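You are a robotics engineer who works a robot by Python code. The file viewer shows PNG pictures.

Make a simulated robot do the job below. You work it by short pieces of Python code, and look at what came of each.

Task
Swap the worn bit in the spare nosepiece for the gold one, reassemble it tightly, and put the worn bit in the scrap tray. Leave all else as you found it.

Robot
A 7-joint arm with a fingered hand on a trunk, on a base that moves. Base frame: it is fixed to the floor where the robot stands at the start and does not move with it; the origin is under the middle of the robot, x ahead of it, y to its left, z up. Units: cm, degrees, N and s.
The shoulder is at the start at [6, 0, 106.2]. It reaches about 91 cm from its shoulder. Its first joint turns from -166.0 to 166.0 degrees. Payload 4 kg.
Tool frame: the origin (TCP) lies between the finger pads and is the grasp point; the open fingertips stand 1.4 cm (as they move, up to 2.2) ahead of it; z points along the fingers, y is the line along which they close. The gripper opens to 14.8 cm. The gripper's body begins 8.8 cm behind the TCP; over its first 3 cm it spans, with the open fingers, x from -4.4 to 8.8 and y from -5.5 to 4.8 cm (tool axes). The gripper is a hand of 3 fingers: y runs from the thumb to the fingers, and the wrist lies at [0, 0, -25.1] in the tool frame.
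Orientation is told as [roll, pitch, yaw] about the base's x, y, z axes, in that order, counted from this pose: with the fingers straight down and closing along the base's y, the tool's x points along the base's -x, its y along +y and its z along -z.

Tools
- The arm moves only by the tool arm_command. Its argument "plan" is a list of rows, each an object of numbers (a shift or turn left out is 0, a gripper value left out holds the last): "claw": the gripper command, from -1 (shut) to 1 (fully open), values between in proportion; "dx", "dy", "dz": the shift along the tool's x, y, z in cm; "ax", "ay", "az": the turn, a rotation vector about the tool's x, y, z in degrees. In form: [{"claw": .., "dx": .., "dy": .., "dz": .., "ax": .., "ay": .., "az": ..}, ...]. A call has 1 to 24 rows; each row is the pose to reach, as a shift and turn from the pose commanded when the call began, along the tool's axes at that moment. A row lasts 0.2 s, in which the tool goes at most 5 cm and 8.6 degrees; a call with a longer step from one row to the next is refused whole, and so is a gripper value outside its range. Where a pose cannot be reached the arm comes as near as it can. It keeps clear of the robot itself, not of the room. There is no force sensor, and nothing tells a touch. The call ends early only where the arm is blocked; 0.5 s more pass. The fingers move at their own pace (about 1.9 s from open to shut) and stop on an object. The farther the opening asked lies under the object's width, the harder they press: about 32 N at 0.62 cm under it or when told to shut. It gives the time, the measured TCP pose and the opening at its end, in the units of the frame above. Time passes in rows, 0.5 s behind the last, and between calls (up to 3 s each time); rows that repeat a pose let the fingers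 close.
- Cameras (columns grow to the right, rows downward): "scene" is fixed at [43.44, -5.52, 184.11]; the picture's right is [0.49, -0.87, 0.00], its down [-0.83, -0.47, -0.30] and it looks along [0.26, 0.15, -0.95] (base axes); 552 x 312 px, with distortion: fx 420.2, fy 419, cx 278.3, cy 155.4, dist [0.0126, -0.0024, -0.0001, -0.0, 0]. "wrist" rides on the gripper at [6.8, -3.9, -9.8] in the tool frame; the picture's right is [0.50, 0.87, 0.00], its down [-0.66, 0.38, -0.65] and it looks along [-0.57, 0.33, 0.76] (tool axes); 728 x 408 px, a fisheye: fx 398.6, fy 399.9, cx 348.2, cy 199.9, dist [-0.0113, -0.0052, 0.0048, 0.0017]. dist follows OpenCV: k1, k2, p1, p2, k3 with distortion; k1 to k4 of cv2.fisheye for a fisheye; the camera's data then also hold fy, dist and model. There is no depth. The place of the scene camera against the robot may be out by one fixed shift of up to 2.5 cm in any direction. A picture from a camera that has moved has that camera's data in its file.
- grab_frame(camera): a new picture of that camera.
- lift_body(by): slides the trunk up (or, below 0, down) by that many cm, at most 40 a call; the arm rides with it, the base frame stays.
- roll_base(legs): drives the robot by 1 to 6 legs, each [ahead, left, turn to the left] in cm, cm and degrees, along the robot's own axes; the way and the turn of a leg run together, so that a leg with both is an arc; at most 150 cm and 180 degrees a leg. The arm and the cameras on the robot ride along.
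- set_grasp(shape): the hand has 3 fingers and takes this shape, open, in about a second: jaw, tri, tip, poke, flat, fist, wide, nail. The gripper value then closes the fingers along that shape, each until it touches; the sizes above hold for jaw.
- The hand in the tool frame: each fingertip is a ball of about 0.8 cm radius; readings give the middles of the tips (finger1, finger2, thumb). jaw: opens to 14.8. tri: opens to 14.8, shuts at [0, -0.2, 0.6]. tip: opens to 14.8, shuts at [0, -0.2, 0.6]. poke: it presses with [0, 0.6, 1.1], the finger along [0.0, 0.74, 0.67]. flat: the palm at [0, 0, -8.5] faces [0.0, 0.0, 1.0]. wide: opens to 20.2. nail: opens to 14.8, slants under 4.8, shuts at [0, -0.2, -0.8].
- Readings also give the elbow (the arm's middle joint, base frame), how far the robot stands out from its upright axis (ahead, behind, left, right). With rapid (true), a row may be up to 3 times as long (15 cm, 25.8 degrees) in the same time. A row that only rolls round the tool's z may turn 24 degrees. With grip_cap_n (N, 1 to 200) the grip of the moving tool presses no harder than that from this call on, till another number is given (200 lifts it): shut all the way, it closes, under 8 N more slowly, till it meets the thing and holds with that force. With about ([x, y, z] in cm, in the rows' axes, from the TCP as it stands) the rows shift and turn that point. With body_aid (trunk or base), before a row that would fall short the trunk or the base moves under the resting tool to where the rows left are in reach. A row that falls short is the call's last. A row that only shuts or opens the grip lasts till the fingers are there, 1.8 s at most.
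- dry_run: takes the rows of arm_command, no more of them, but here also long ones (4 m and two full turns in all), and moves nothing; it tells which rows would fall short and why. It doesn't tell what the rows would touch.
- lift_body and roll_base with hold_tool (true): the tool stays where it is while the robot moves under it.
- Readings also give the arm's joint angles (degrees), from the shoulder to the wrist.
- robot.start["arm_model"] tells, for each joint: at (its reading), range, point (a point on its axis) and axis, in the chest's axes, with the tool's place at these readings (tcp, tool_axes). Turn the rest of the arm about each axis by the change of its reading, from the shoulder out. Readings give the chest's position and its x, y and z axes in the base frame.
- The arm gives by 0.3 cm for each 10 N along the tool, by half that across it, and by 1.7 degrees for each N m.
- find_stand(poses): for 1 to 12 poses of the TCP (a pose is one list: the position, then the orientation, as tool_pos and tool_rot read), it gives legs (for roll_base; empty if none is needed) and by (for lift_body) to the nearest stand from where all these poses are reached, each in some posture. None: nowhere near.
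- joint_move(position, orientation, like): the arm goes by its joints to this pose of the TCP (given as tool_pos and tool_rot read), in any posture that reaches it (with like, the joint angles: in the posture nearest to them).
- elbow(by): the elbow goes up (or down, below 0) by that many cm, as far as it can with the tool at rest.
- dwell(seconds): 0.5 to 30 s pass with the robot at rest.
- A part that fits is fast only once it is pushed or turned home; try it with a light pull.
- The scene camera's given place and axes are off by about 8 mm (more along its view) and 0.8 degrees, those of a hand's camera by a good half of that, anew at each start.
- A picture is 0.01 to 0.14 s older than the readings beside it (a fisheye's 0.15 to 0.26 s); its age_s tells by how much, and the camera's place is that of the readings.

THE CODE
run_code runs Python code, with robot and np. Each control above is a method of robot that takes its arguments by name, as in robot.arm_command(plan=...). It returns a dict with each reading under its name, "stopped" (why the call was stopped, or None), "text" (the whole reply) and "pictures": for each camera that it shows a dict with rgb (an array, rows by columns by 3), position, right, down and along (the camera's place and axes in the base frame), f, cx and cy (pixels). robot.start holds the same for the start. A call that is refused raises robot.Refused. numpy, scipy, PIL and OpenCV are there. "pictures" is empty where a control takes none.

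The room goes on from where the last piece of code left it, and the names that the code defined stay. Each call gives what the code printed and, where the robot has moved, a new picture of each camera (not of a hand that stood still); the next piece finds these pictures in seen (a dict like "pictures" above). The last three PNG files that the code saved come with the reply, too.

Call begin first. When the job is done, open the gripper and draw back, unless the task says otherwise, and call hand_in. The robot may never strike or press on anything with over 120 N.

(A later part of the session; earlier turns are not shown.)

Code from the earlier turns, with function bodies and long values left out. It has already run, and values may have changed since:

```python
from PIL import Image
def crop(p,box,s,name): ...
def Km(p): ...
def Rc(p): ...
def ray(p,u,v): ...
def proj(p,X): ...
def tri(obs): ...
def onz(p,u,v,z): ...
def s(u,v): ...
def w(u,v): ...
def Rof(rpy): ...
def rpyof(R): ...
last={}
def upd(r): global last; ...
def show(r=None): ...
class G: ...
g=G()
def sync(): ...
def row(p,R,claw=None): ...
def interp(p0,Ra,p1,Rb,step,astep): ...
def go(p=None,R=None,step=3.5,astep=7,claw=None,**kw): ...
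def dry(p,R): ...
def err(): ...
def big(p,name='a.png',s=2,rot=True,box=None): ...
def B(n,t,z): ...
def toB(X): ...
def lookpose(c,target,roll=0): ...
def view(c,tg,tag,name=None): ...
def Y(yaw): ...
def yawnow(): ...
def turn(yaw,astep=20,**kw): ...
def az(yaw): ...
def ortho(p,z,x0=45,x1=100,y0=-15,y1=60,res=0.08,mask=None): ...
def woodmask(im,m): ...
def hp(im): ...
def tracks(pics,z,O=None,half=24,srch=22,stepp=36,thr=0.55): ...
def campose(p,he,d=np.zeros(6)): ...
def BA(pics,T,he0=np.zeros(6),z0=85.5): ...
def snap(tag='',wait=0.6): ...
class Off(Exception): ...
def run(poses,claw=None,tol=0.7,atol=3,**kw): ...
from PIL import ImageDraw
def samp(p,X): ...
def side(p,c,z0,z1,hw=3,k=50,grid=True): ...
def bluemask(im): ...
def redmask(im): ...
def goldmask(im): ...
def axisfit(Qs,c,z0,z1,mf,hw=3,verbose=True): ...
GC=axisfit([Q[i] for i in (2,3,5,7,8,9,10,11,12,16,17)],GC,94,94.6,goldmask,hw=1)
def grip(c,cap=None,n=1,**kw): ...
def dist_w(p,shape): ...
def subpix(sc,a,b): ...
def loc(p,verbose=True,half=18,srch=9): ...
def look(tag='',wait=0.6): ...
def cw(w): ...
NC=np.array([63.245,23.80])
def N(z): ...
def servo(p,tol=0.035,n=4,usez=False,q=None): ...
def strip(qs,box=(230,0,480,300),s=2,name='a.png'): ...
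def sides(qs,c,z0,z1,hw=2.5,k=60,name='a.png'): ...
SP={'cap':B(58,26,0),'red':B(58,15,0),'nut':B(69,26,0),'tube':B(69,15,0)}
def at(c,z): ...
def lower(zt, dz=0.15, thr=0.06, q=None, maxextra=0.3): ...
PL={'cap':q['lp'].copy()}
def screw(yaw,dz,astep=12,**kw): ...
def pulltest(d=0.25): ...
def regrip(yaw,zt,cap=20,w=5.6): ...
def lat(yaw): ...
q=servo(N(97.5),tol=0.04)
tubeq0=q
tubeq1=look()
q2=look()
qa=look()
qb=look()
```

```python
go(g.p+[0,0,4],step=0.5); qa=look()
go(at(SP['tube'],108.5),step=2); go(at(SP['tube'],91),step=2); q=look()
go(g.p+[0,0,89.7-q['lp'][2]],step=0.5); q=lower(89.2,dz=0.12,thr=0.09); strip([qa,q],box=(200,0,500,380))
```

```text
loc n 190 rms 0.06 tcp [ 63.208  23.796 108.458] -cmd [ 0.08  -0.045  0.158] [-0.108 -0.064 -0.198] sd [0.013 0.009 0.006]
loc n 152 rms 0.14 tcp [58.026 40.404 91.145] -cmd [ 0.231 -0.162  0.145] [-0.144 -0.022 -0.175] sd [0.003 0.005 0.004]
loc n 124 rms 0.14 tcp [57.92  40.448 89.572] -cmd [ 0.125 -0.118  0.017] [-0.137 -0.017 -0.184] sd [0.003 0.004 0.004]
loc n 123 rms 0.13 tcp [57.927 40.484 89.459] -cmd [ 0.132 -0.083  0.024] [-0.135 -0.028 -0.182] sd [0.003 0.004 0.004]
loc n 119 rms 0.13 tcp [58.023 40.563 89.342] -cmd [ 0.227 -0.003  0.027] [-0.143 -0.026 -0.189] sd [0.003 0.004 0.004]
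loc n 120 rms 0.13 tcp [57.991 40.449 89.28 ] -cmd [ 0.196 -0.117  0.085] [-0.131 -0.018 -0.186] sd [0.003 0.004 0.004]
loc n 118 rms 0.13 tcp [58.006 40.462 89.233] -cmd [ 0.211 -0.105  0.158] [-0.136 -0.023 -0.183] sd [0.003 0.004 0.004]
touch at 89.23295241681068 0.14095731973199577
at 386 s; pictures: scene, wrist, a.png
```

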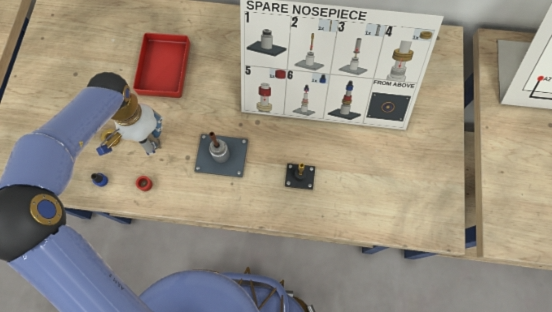

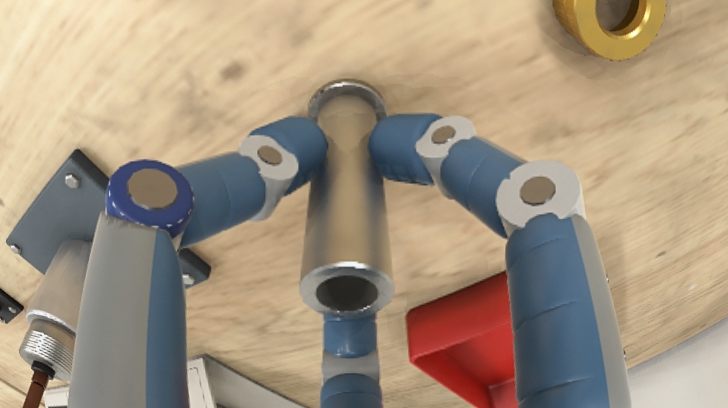

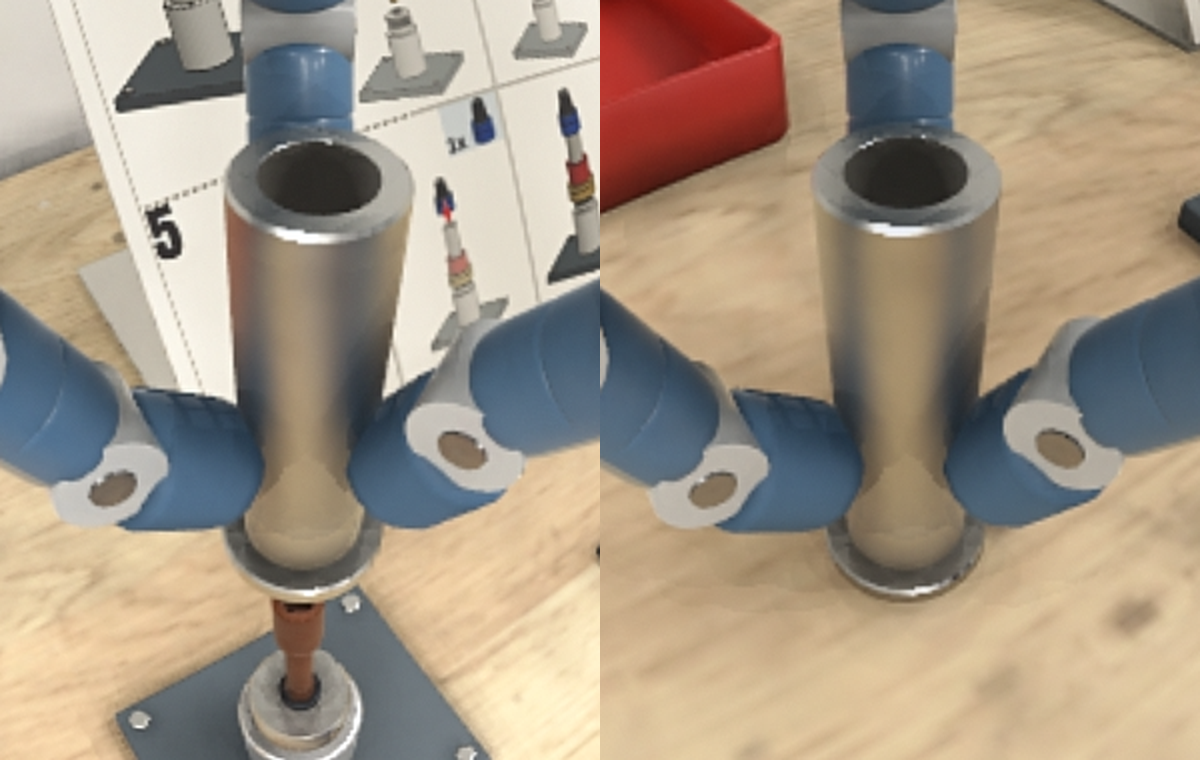

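```python
PL['tube']=q['lp'].copy()
go(g.p+[0,0,0.08]); grip(cw(2.6)); grip(cw(4.6)); qt0=look(); go(g.p+[0,0,8],step=1.5); qt1=look()
go(at(g.p,106)); grip(cw(7)); go(N(106)-az(-40)*3); go(N(103.5)-az(-40)*3); qa=look()
go(N(106)-az(-130)*3); turn(-130); go(N(103.5)-az(-130)*3); qb=look()
sides([qa,qb],NC,90,102,k=90,hw=2.5); strip([qt0,qt1],box=(200,0,500,380),name='b.png')
```

```text
loc n 101 rms 0.14 tcp [57.977 40.465 89.214] -cmd [ 0.181 -0.102  0.059] [-0.142 -0.027 -0.192] sd [0.003 0.005 0.005]
loc n 206 rms 0.09 tcp [57.941 40.515 97.3  ] -cmd [ 0.145 -0.051  0.145] [-0.127 -0.021 -0.171] sd [0.004 0.006 0.004]
loc n 275 rms 0.06 tcp [ 60.352  24.161 103.578] -cmd [ 0.062 -0.16   0.078] [-0.122 -0.062 -0.193] sd [0.005 0.007 0.005]
loc n 98 rms 0.05 tcp [ 63.78   26.71  103.545] -cmd [ 0.014 -0.045  0.045] [ 0.045  0.238 -0.11 ] sd [0.019 0.013 0.023]
at 400 s; pictures: scene, wrist, a.png, b.png
```

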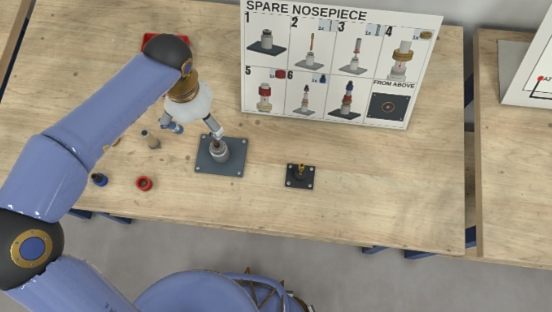

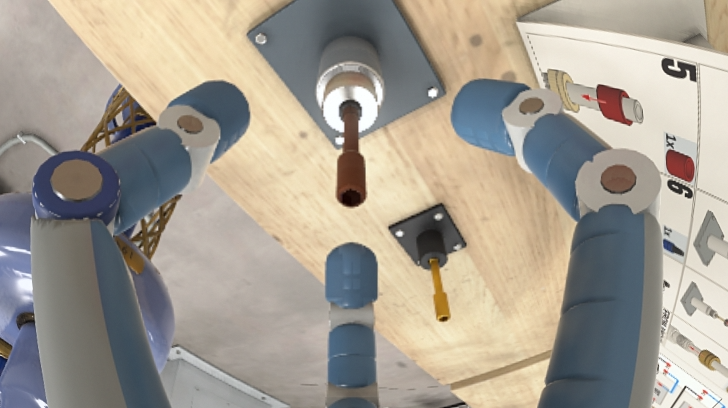

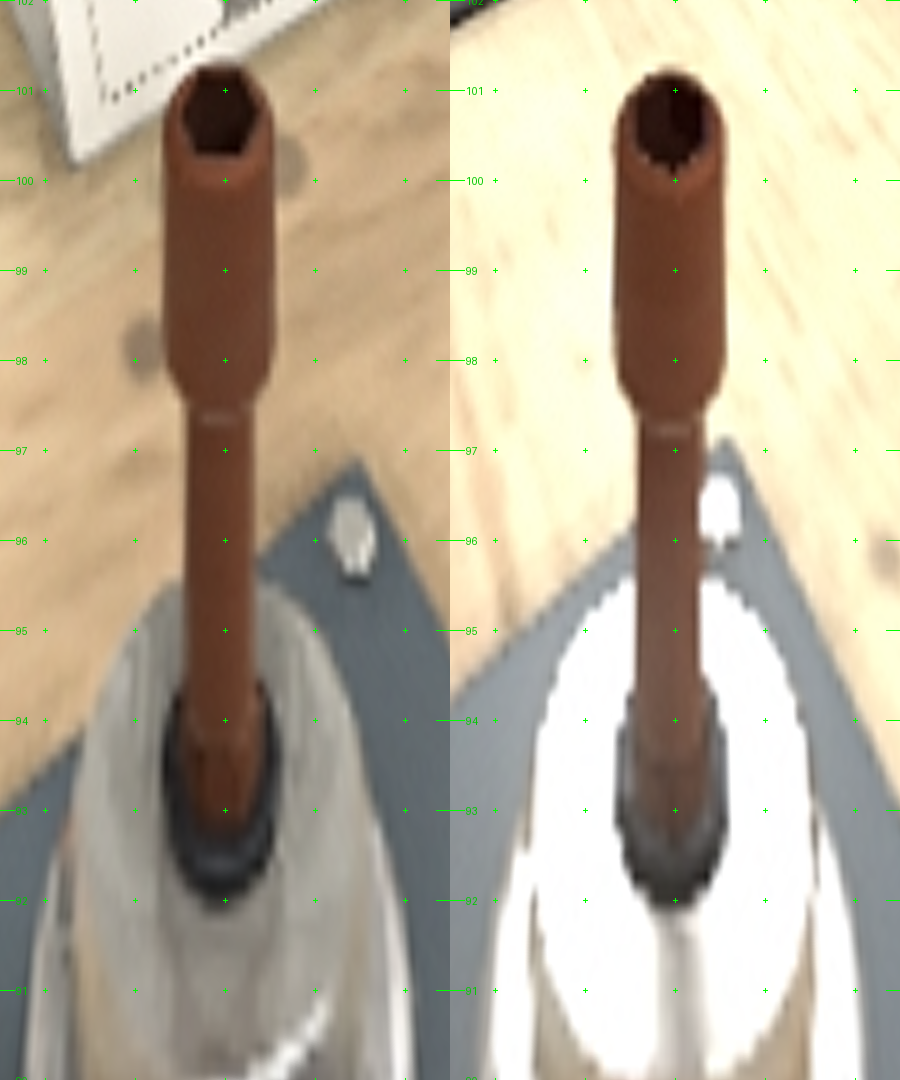

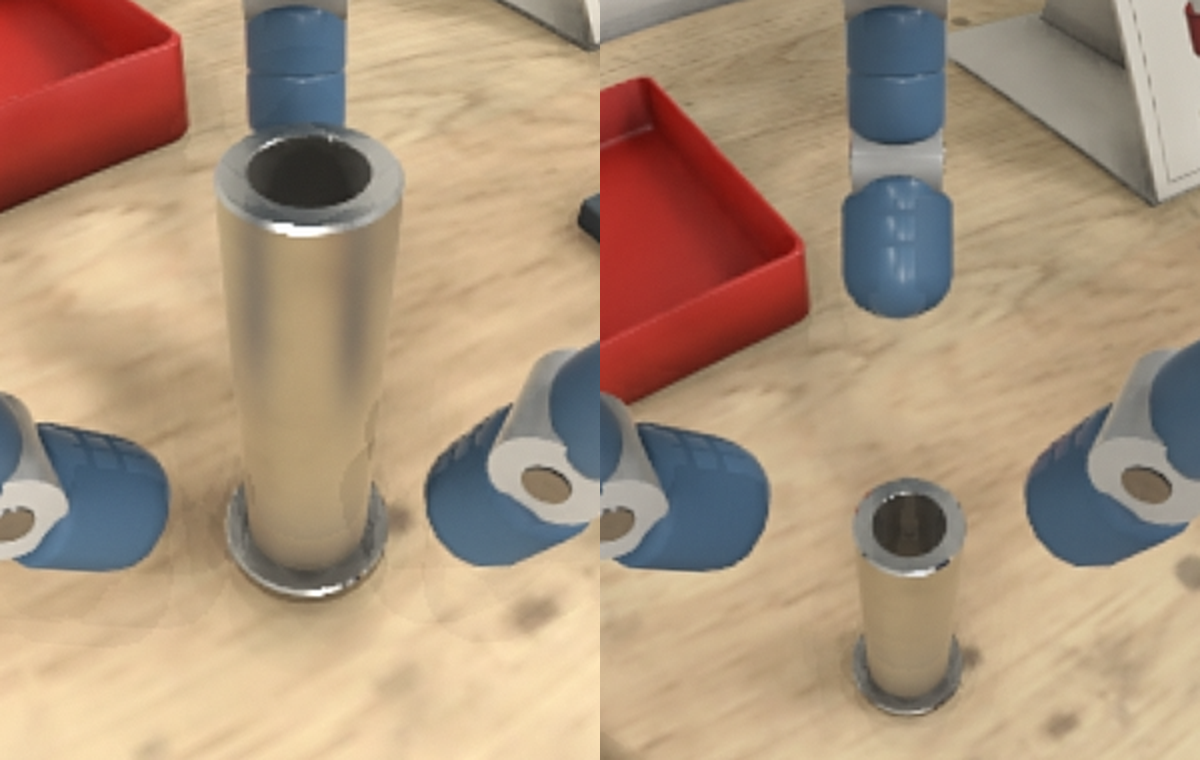

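```python
def top(p,c,z,hw=1.2,k=160):
    us=(np.arange(int(2*hw*k))+.5)/k-hw
    X=np.array([c[0],c[1],z])+us[None,:,None]*np.array([1,0,0])-us[:,None,None]*np.array([0,1,0])
    im=Image.fromarray(samp(p,X)); D=ImageDraw.Draw(im); m=hw*k; D.line([(m-6,m),(m+6,m)],fill=(0,255,0)); D.line([(m,m-6),(m,m+6)],fill=(0,255,0)); return np.array(im)
def gam(im,gm=0.55): return (255*(im/255.)**gm).astype(np.uint8)
grip(cw(5)); go(N(103.5)+[-0.1,0.05,0]); go(at(g.p,98.5),step=1.5); WB=[look()]
for y in (-85,-40,5):
    turn(y); WB.append(look())
Image.fromarray(gam(np.vstack([np.hstack([top(q,NC,100.7) for q in WB]),np.hstack([top(q,NC,93.6) for q in WB])]))).save('a.png')
Image.fromarray(gam(np.hstack([side(q,NC,91,102,1.8,100) for q in WB]),0.7)).save('b.png')
```

```text
loc n 115 rms 0.08 tcp [63.217 23.922 98.624] -cmd [0.072 0.072 0.124] [-0.083  0.027 -0.182] sd [0.013 0.006 0.01 ]
loc n 189 rms 0.08 tcp [63.299 23.767 98.585] -cmd [ 0.154 -0.083  0.085] [-0.032 -0.204 -0.127] sd [0.007 0.006 0.006]
loc n 157 rms 0.07 tcp [63.264 23.846 98.57 ] -cmd [ 0.119 -0.004  0.07 ] [ 0.022 -0.222 -0.171] sd [0.005 0.007 0.005]
loc n 182 rms 0.07 tcp [63.233 23.818 98.677] -cmd [ 0.088 -0.032  0.177] [-0.284  0.022 -0.234] sd [0.006 0.006 0.004]
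at 408 s; pictures: scene, wrist, a.png, b.png
```

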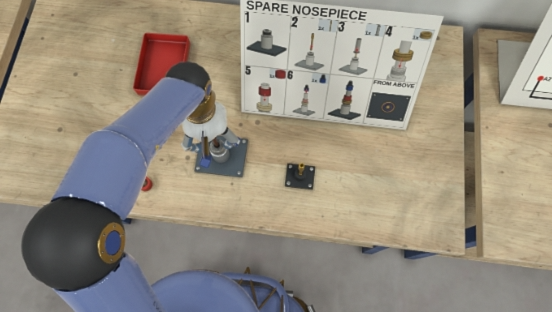

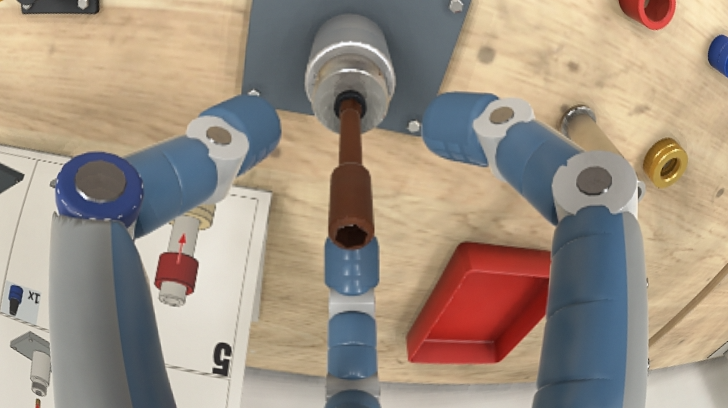

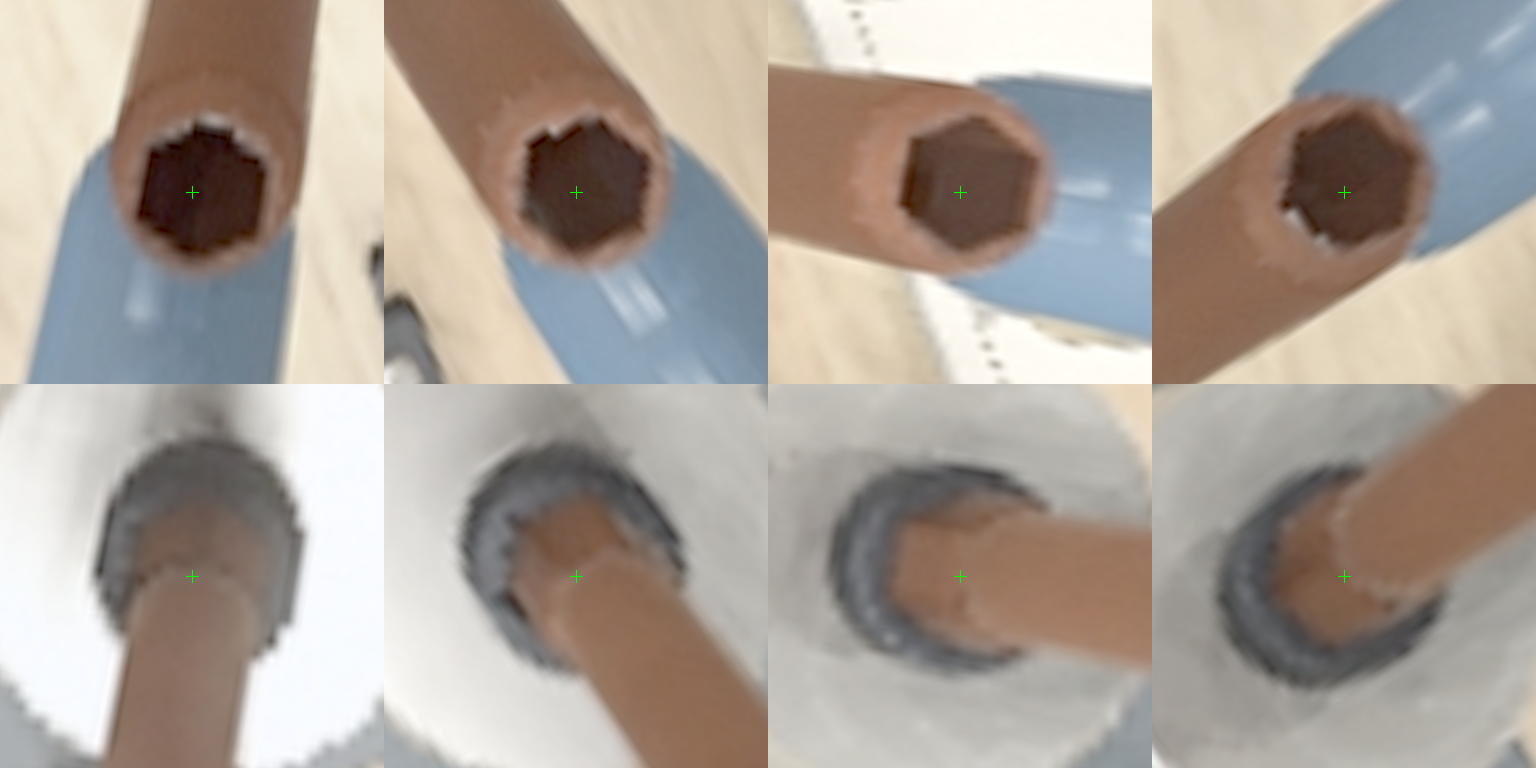

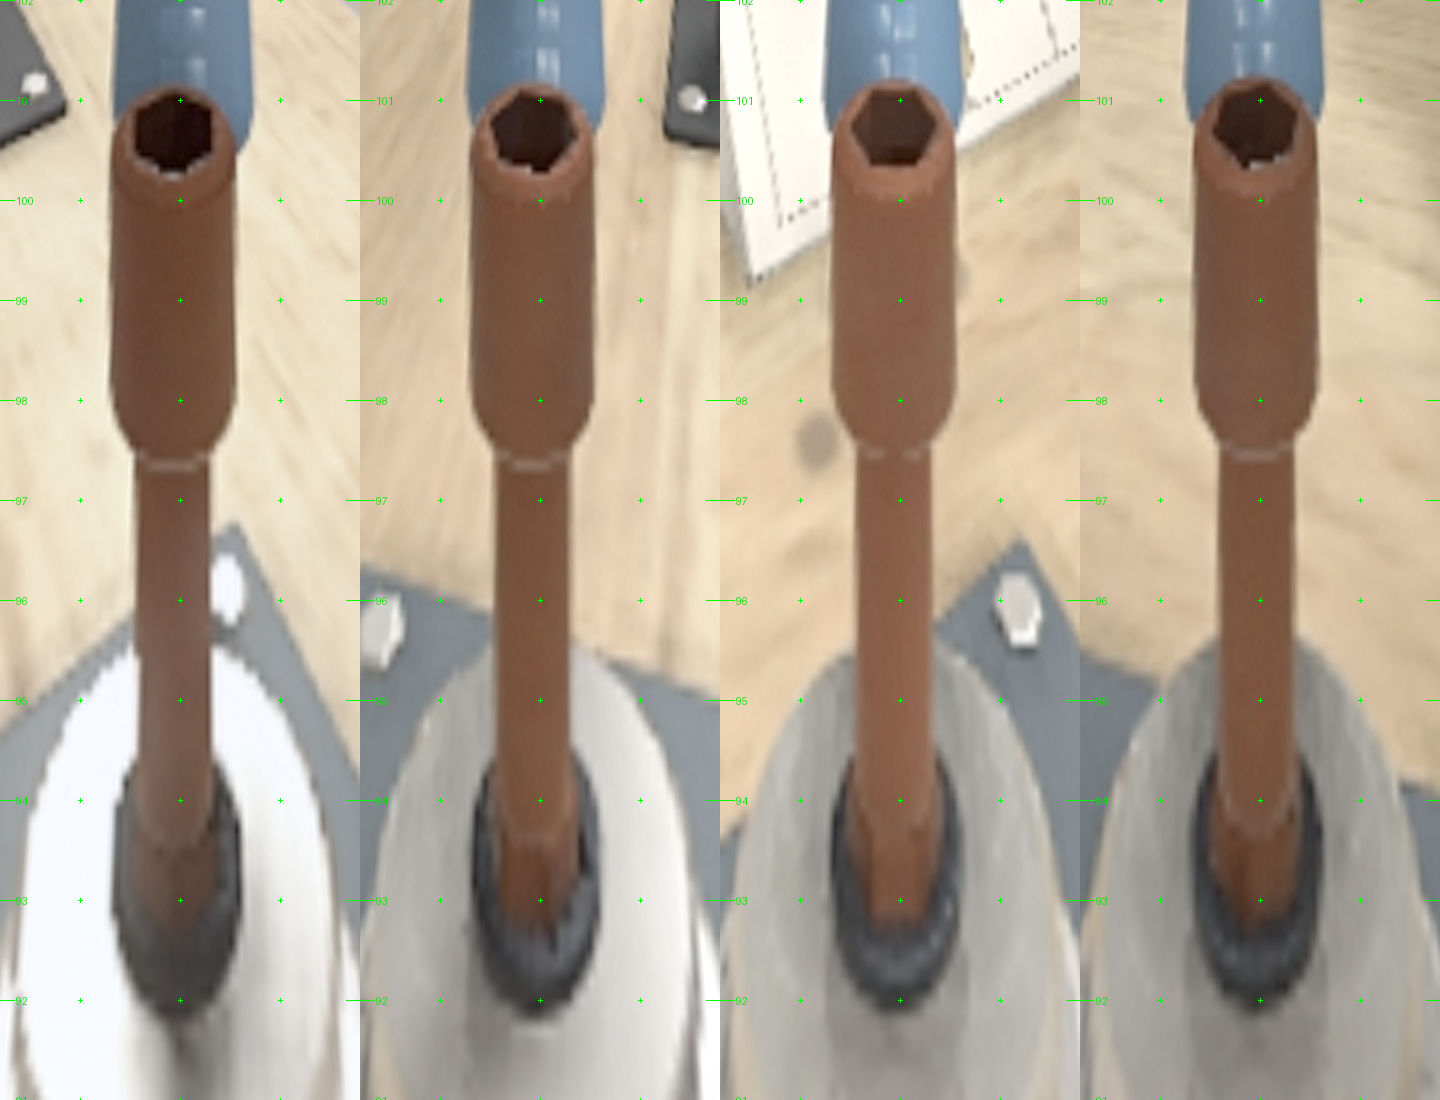

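```python
def Gp(z): return np.array([GC[0],GC[1],z])
go(at(g.p,106),step=2); go(Gp(106)+[-0.1,0.05,0]); go(at(g.p,92.9),step=2); GB=[look()]
for y in (-40,-85,-130):
    turn(y); GB.append(look())
Image.fromarray(gam(np.vstack([np.hstack([top(q,GC,95.05) for q in GB]),np.hstack([top(q,GC,88.6) for q in GB])]),0.7)).save('a.png')
Image.fromarray(gam(np.hstack([side(q,GC,85.5,96.5,1.8,100) for q in GB]),0.8)).save('b.png')
```

```text
loc n 87 rms 0.07 tcp [67.865  4.15  93.032] -cmd [ 0.079 -0.038  0.132] [-0.283  0.012 -0.309] sd [0.006 0.005 0.004]
loc n 104 rms 0.10 tcp [67.913  4.101 92.95 ] -cmd [ 0.127 -0.088  0.05 ] [-0.189  0.203  0.036] sd [0.005 0.008 0.005]
loc n 104 rms 0.07 tcp [67.891  4.109 92.949] -cmd [ 0.105 -0.08   0.049] [-0.077 -0.113 -0.205] sd [0.008 0.007 0.008]
loc n 75 rms 0.06 tcp [67.862  4.07  92.993] -cmd [ 0.076 -0.118  0.093] [-0.076  0.126 -0.031] sd [0.011 0.006 0.007]
at 418 s; pictures: scene, wrist, a.png, b.png
```

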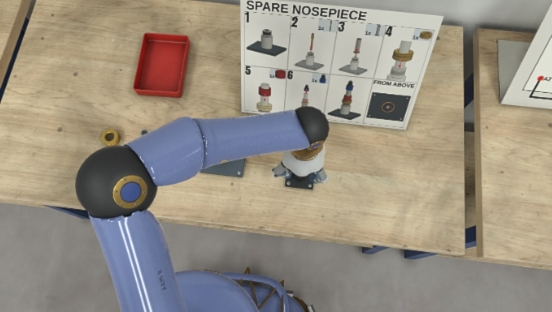

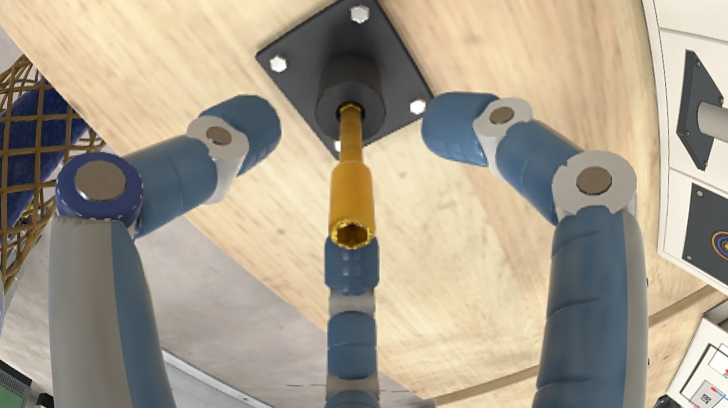

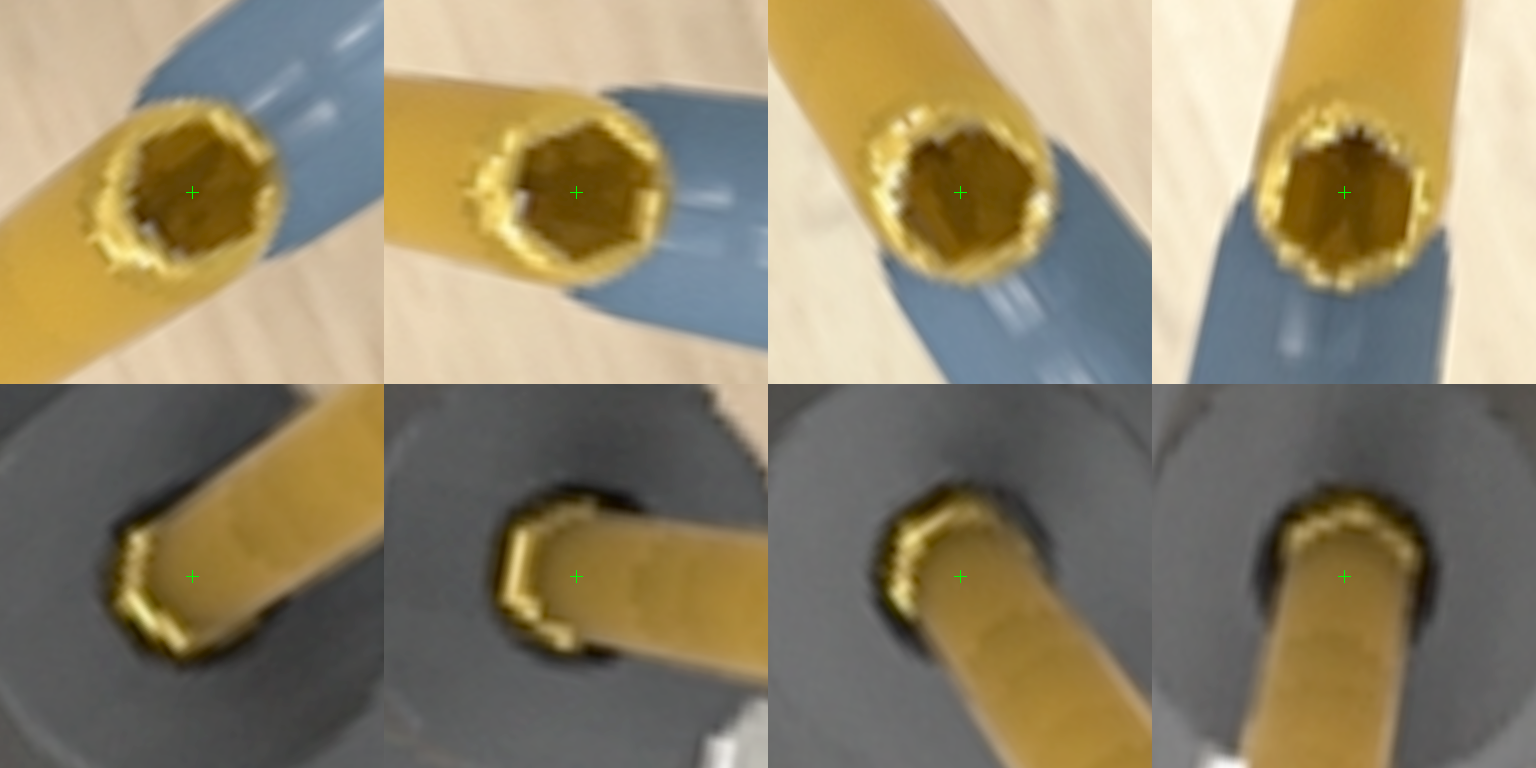

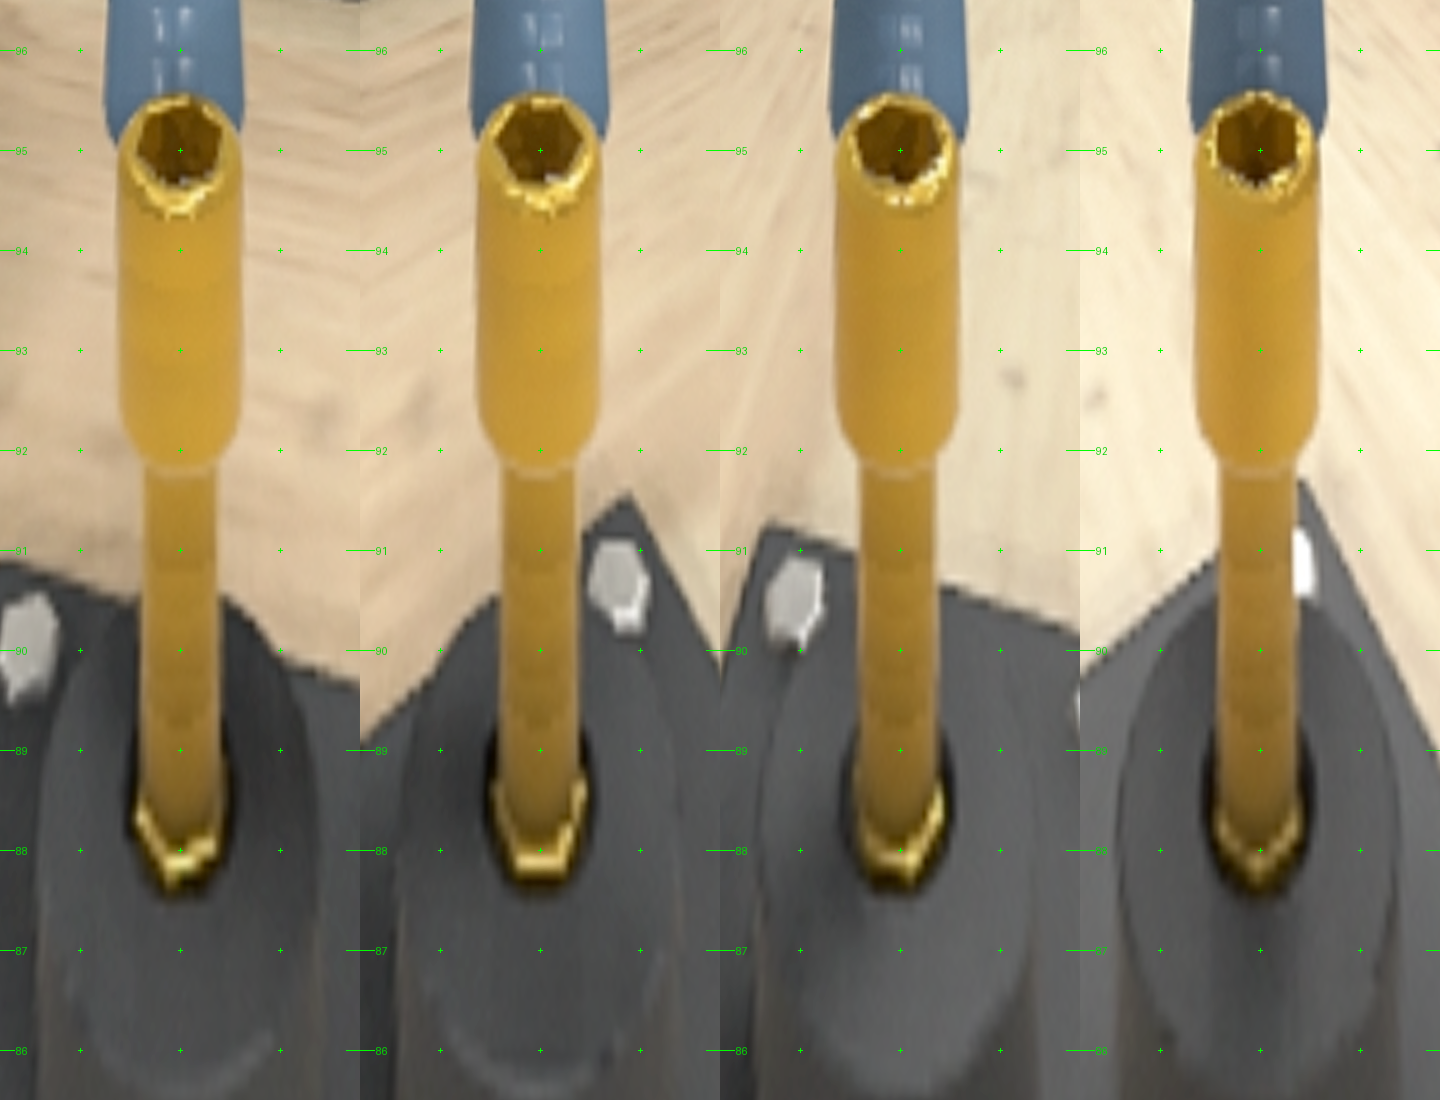

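```python
go(at(g.p,106),step=2); turn(-40); NB=np.array([63.30,23.85]); grip(cw(3.6))
go(at(NB,106)+[-0.12,0.05,0]); go(at(g.p,99.5),step=1.5); q=servo(at(NB,99.6),tol=0.04); wq0=q
grip(-1,cap=15); wq1=look(); print(last['width'],last['fingertips'])
L=[wq0,wq1]
for i in range(2):
    go(g.p+[0,0,0.25],step=0.15); L.append(look()); print(last['width'])
Image.fromarray(gam(np.hstack([side(q,NB,91,102.5,1.8,100) for q in L]),0.7)).save('b.png')
```

```text
loc n 171 rms 0.07 tcp [63.244 23.924 99.715] -cmd [0.064 0.024 0.215] [-0.127 -0.079 -0.076] sd [0.005 0.007 0.005]
loc n 165 rms 0.06 tcp [63.324 23.815 99.685] -cmd [ 0.088 -0.011  0.185] [-0.135 -0.083 -0.071] sd [0.005 0.007 0.005]
loc n 165 rms 0.07 tcp [63.33  23.828 99.66 ] -cmd [ 0.118 -0.033  0.16 ] [-0.134 -0.08  -0.074] sd [0.005 0.007 0.005]
loc n 161 rms 0.07 tcp [63.332 23.827 99.648] -cmd [ 0.12  -0.034  0.148] [-0.123 -0.053 -0.071] sd [0.006 0.006 0.004]
1.0 [[0.95, 0.49, 0.49], [-0.98, 0.6, 0.43], [-0.05, -1.15, 0.5]]
loc n 162 rms 0.07 tcp [63.344 23.854 99.91 ] -cmd [ 0.132 -0.007  0.16 ] [-0.12  -0.061 -0.068] sd [0.007 0.006 0.004]
1.0
loc n 168 rms 0.07 tcp [ 63.28   23.792 100.1  ] -cmd [ 0.068 -0.069  0.1  ] [-0.112 -0.08  -0.068] sd [0.007 0.006 0.004]
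1.0
at 434 s; pictures: scene, wrist, b.png
```

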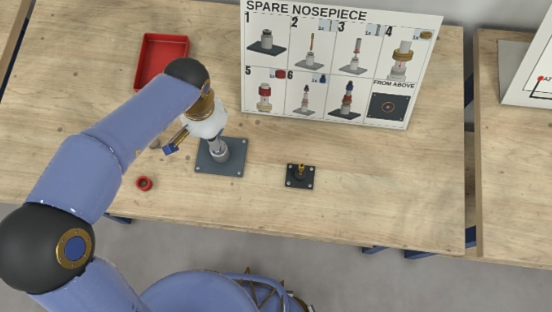

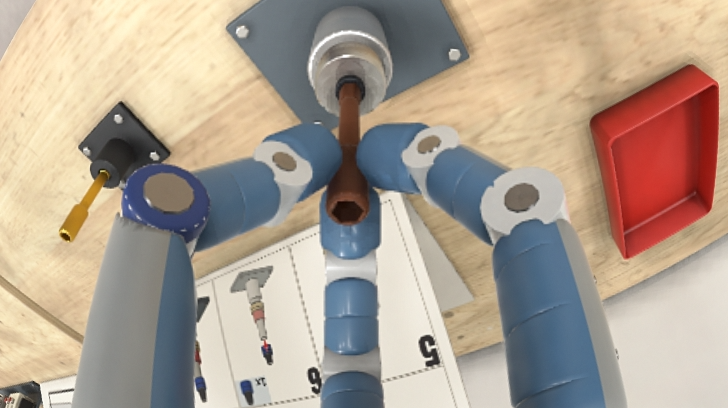

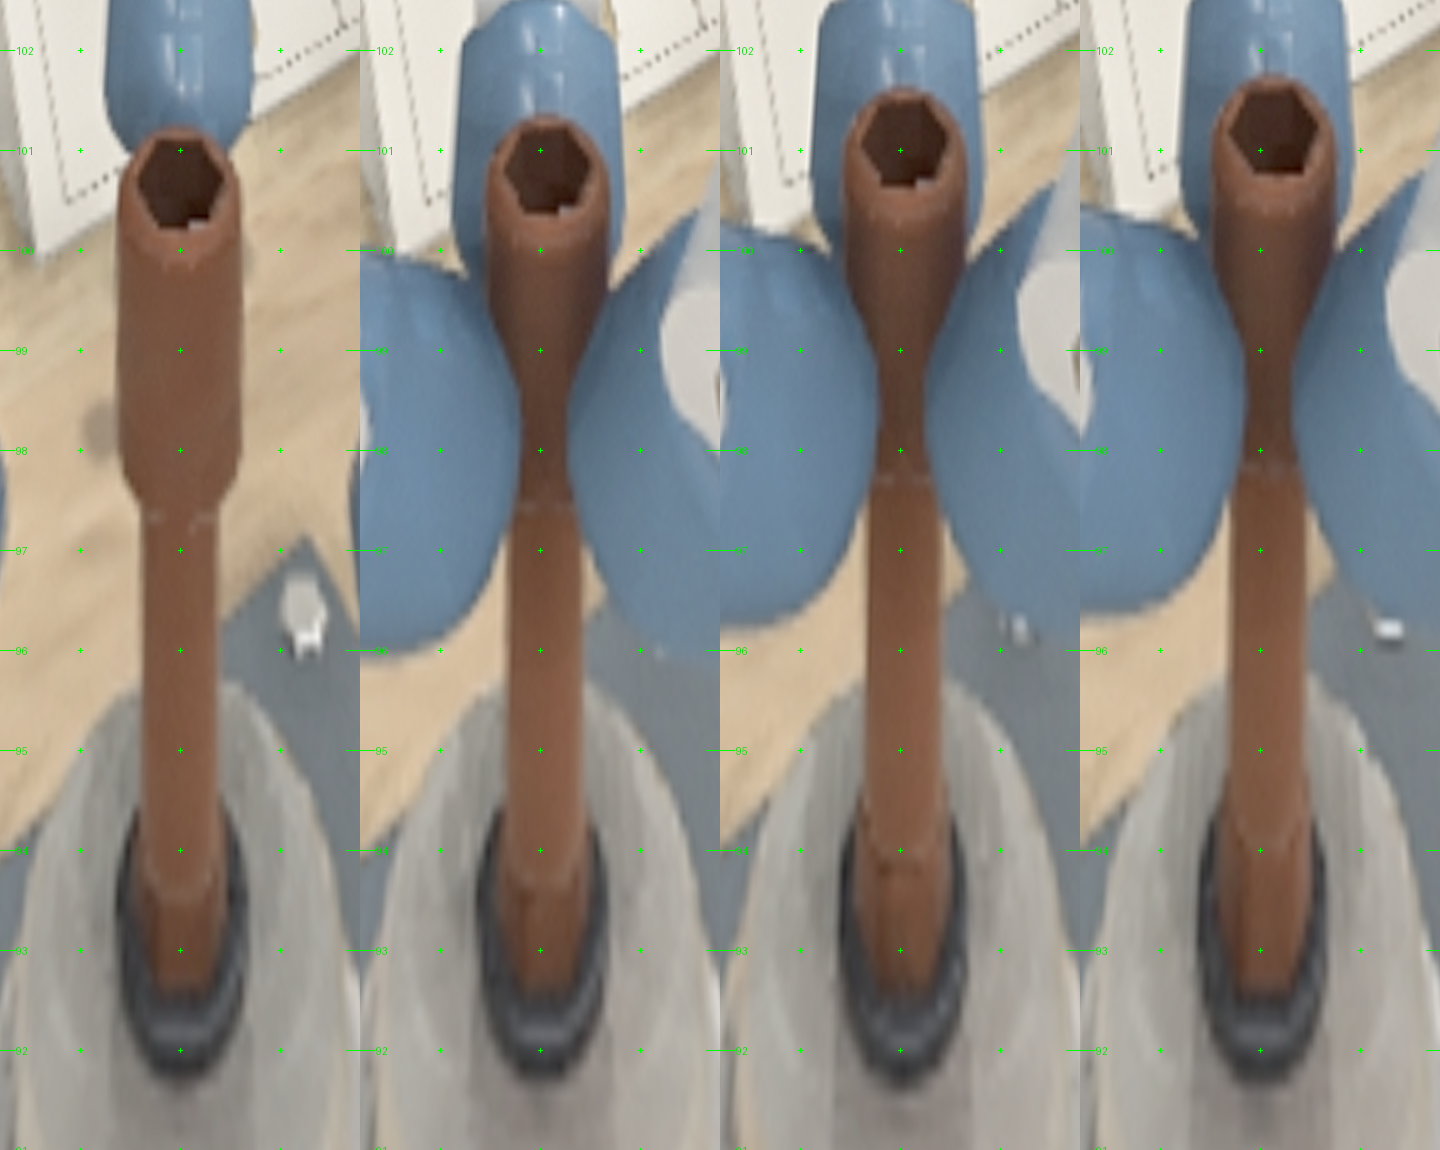

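```python
WL=[]
for d in (1.0,0.8,0.7,1.5):
    go(g.p+[0,0,d],step=0.25); WL.append(look())
Image.fromarray(gam(np.hstack([side(q,NB,91,106,1.8,90) for q in WL]),0.7)).save('b.png')
```

```text
loc n 165 rms 0.06 tcp [ 63.294  23.803 101.081] -cmd [ 0.082 -0.058  0.081] [-0.115 -0.074 -0.06 ] sd [0.008 0.007 0.005]
loc n 171 rms 0.06 tcp [ 63.326  23.86  101.935] -cmd [ 0.114 -0.001  0.135] [-0.122 -0.07  -0.069] sd [0.008 0.007 0.005]
loc n 173 rms 0.05 tcp [ 63.343  23.817 102.639] -cmd [ 0.131 -0.044  0.139] [-0.12  -0.08  -0.063] sd [0.009 0.007 0.005]
loc n 191 rms 0.05 tcp [ 63.345  23.779 104.188] -cmd [ 0.133 -0.083  0.188] [-0.122 -0.096 -0.072] sd [0.01  0.007 0.005]
at 441 s; pictures: scene, wrist, b.png
```

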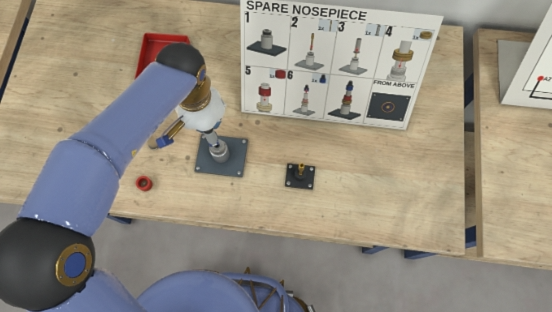

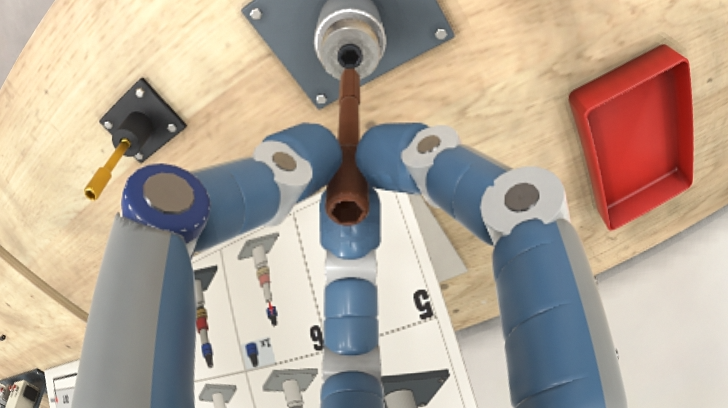

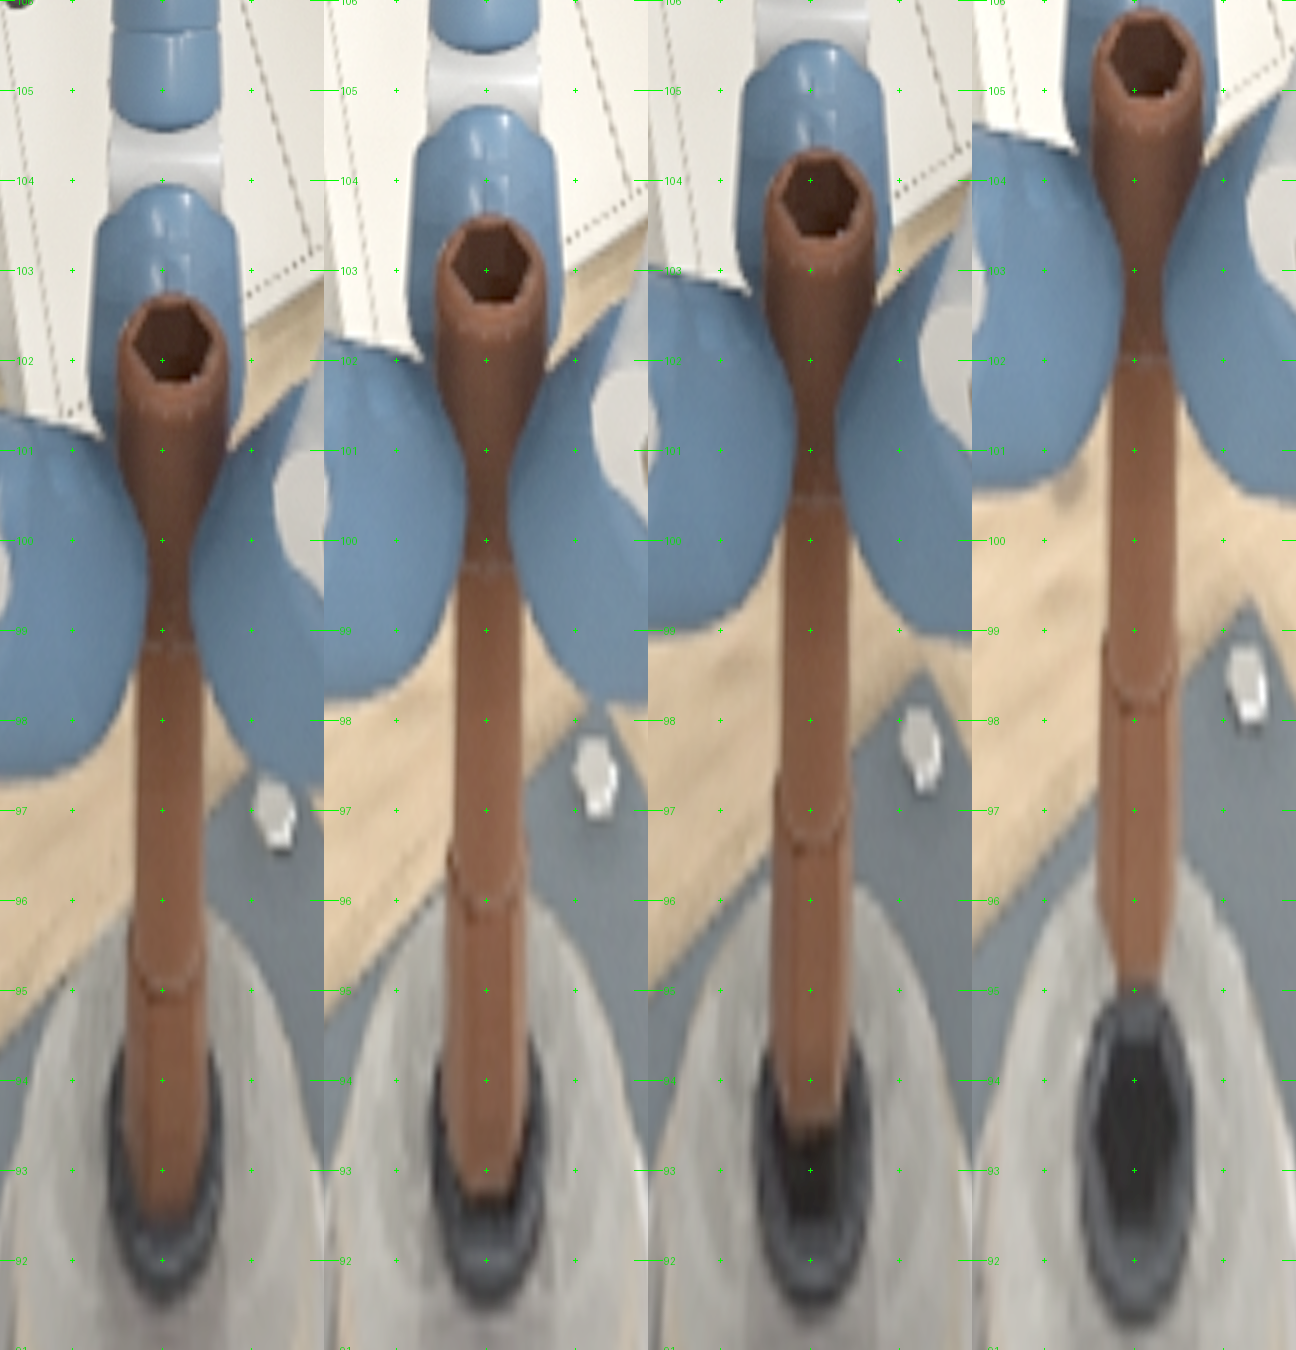

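```python
sockq=WL[-1]
go(g.p+[0,0,2]); CC=PL['cap'][:2].copy(); go(at(CC,106),step=2); go(at(CC,100.4)+[-0.13,0.03,0],step=2); qa=look()
turn(-130,astep=12); qb=look(); turn(-40,astep=12); qc=look()
Image.fromarray(gam(np.hstack([side(q,CC,85,102.5,1.8,70) for q in (qa,qb,qc)]),0.7)).save('b.png')
Image.fromarray(gam(np.hstack([top(q,CC,89.6) for q in (qa,qb,qc)]+[top(sockq,NB,93.5)]),0.6)).save('a.png')
```

```text
loc n 199 rms 0.05 tcp [ 43.443  46.507 100.617] -cmd [0.021 0.1   0.217] [ 0.1    0.13  -0.067] sd [0.006 0.007 0.006]
loc n 144 rms 0.07 tcp [ 43.571  46.563 100.437] -cmd [0.149 0.156 0.037] [-0.047  0.193  0.198] sd [0.008 0.009 0.016]
loc n 197 rms 0.05 tcp [ 43.529  46.403 100.533] -cmd [ 0.106 -0.004  0.133] [-0.31   0.233 -0.043] sd [0.006 0.007 0.006]
at 452 s; pictures: scene, wrist, b.png, a.png
```

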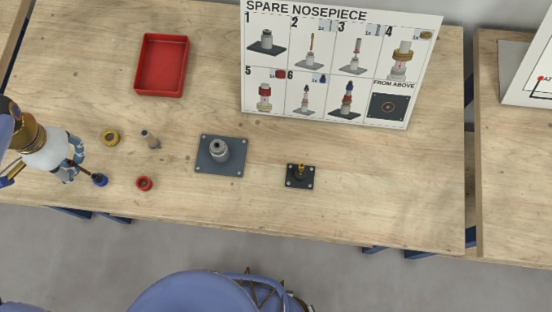

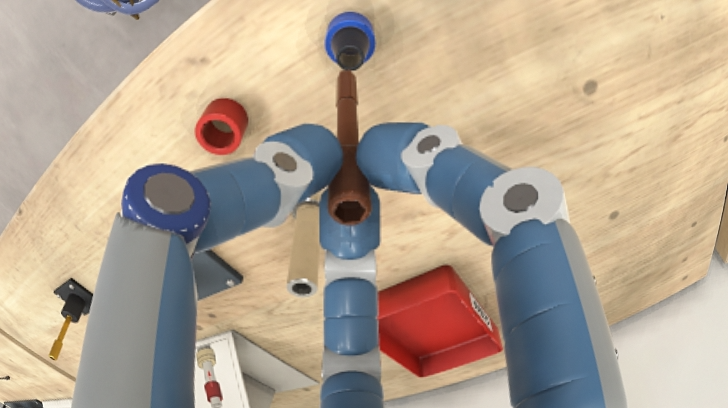

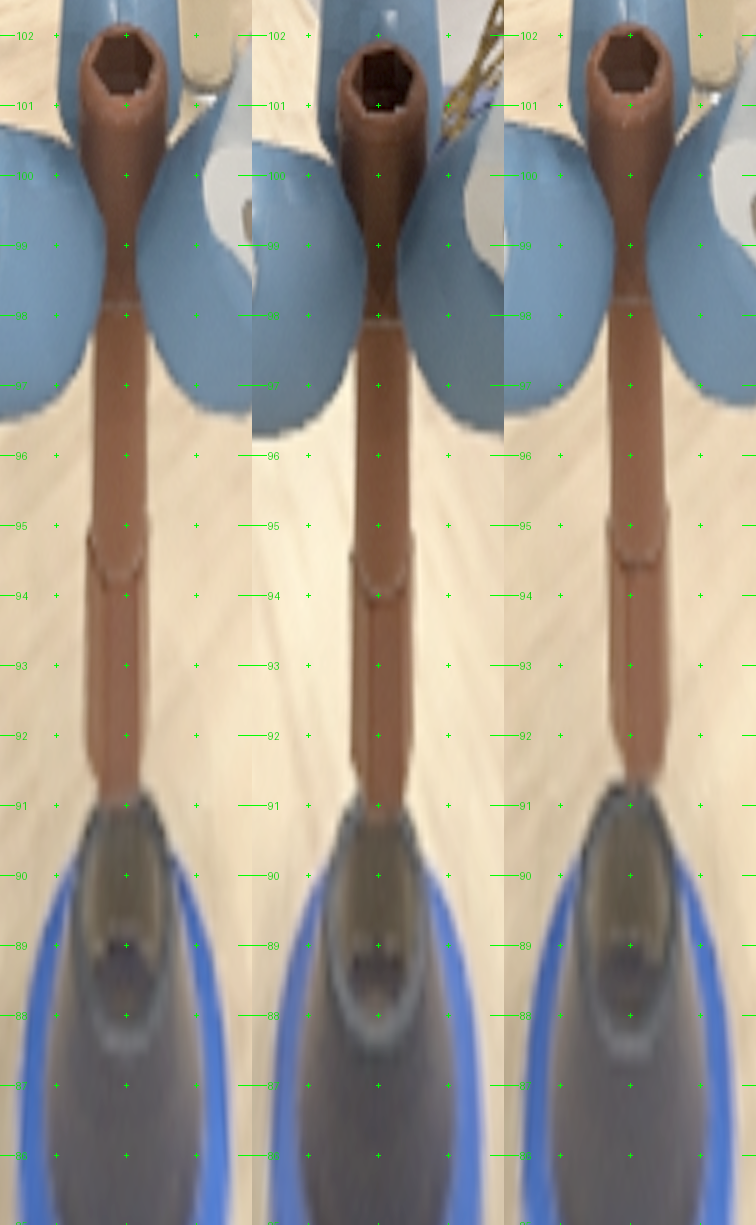

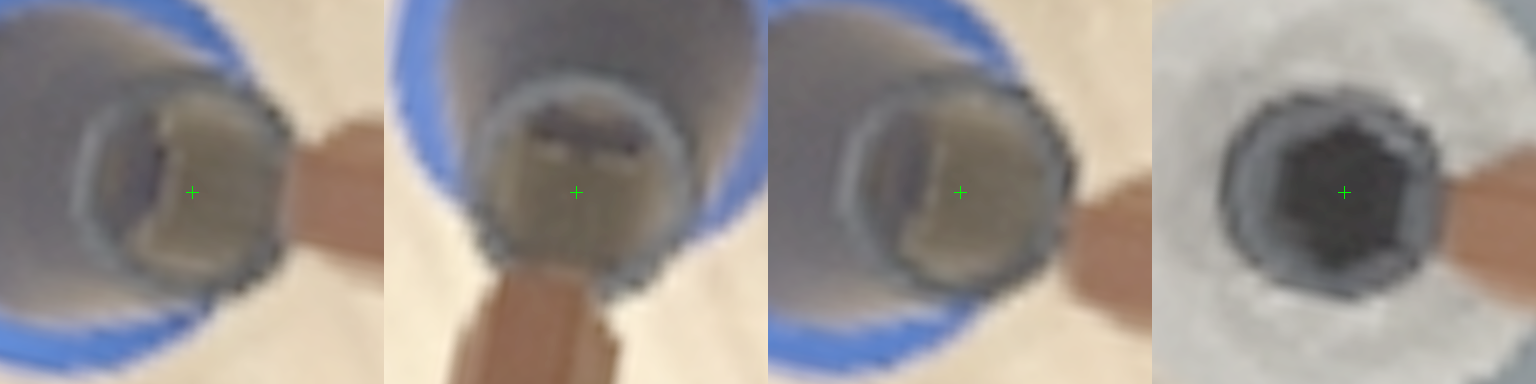

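```python
CC=CC+[-0.02,0.02]
def rtv(yaw): return -lat(yaw)
go(g.p-rtv(-40)*0.12+[0,0,-2.2],step=0.5); q=look(); L=[q]
Image.fromarray(gam(np.hstack([side(q,CC,87,93,1.5,160) for q in L]),0.7)).save('b.png')
```

```text
loc n 198 rms 0.06 tcp [43.583 46.533 98.239] -cmd [0.139 0.008 0.039] [-0.133 -0.155 -0.109] sd [0.005 0.006 0.005]
at 454 s; pictures: scene, wrist, b.png
```

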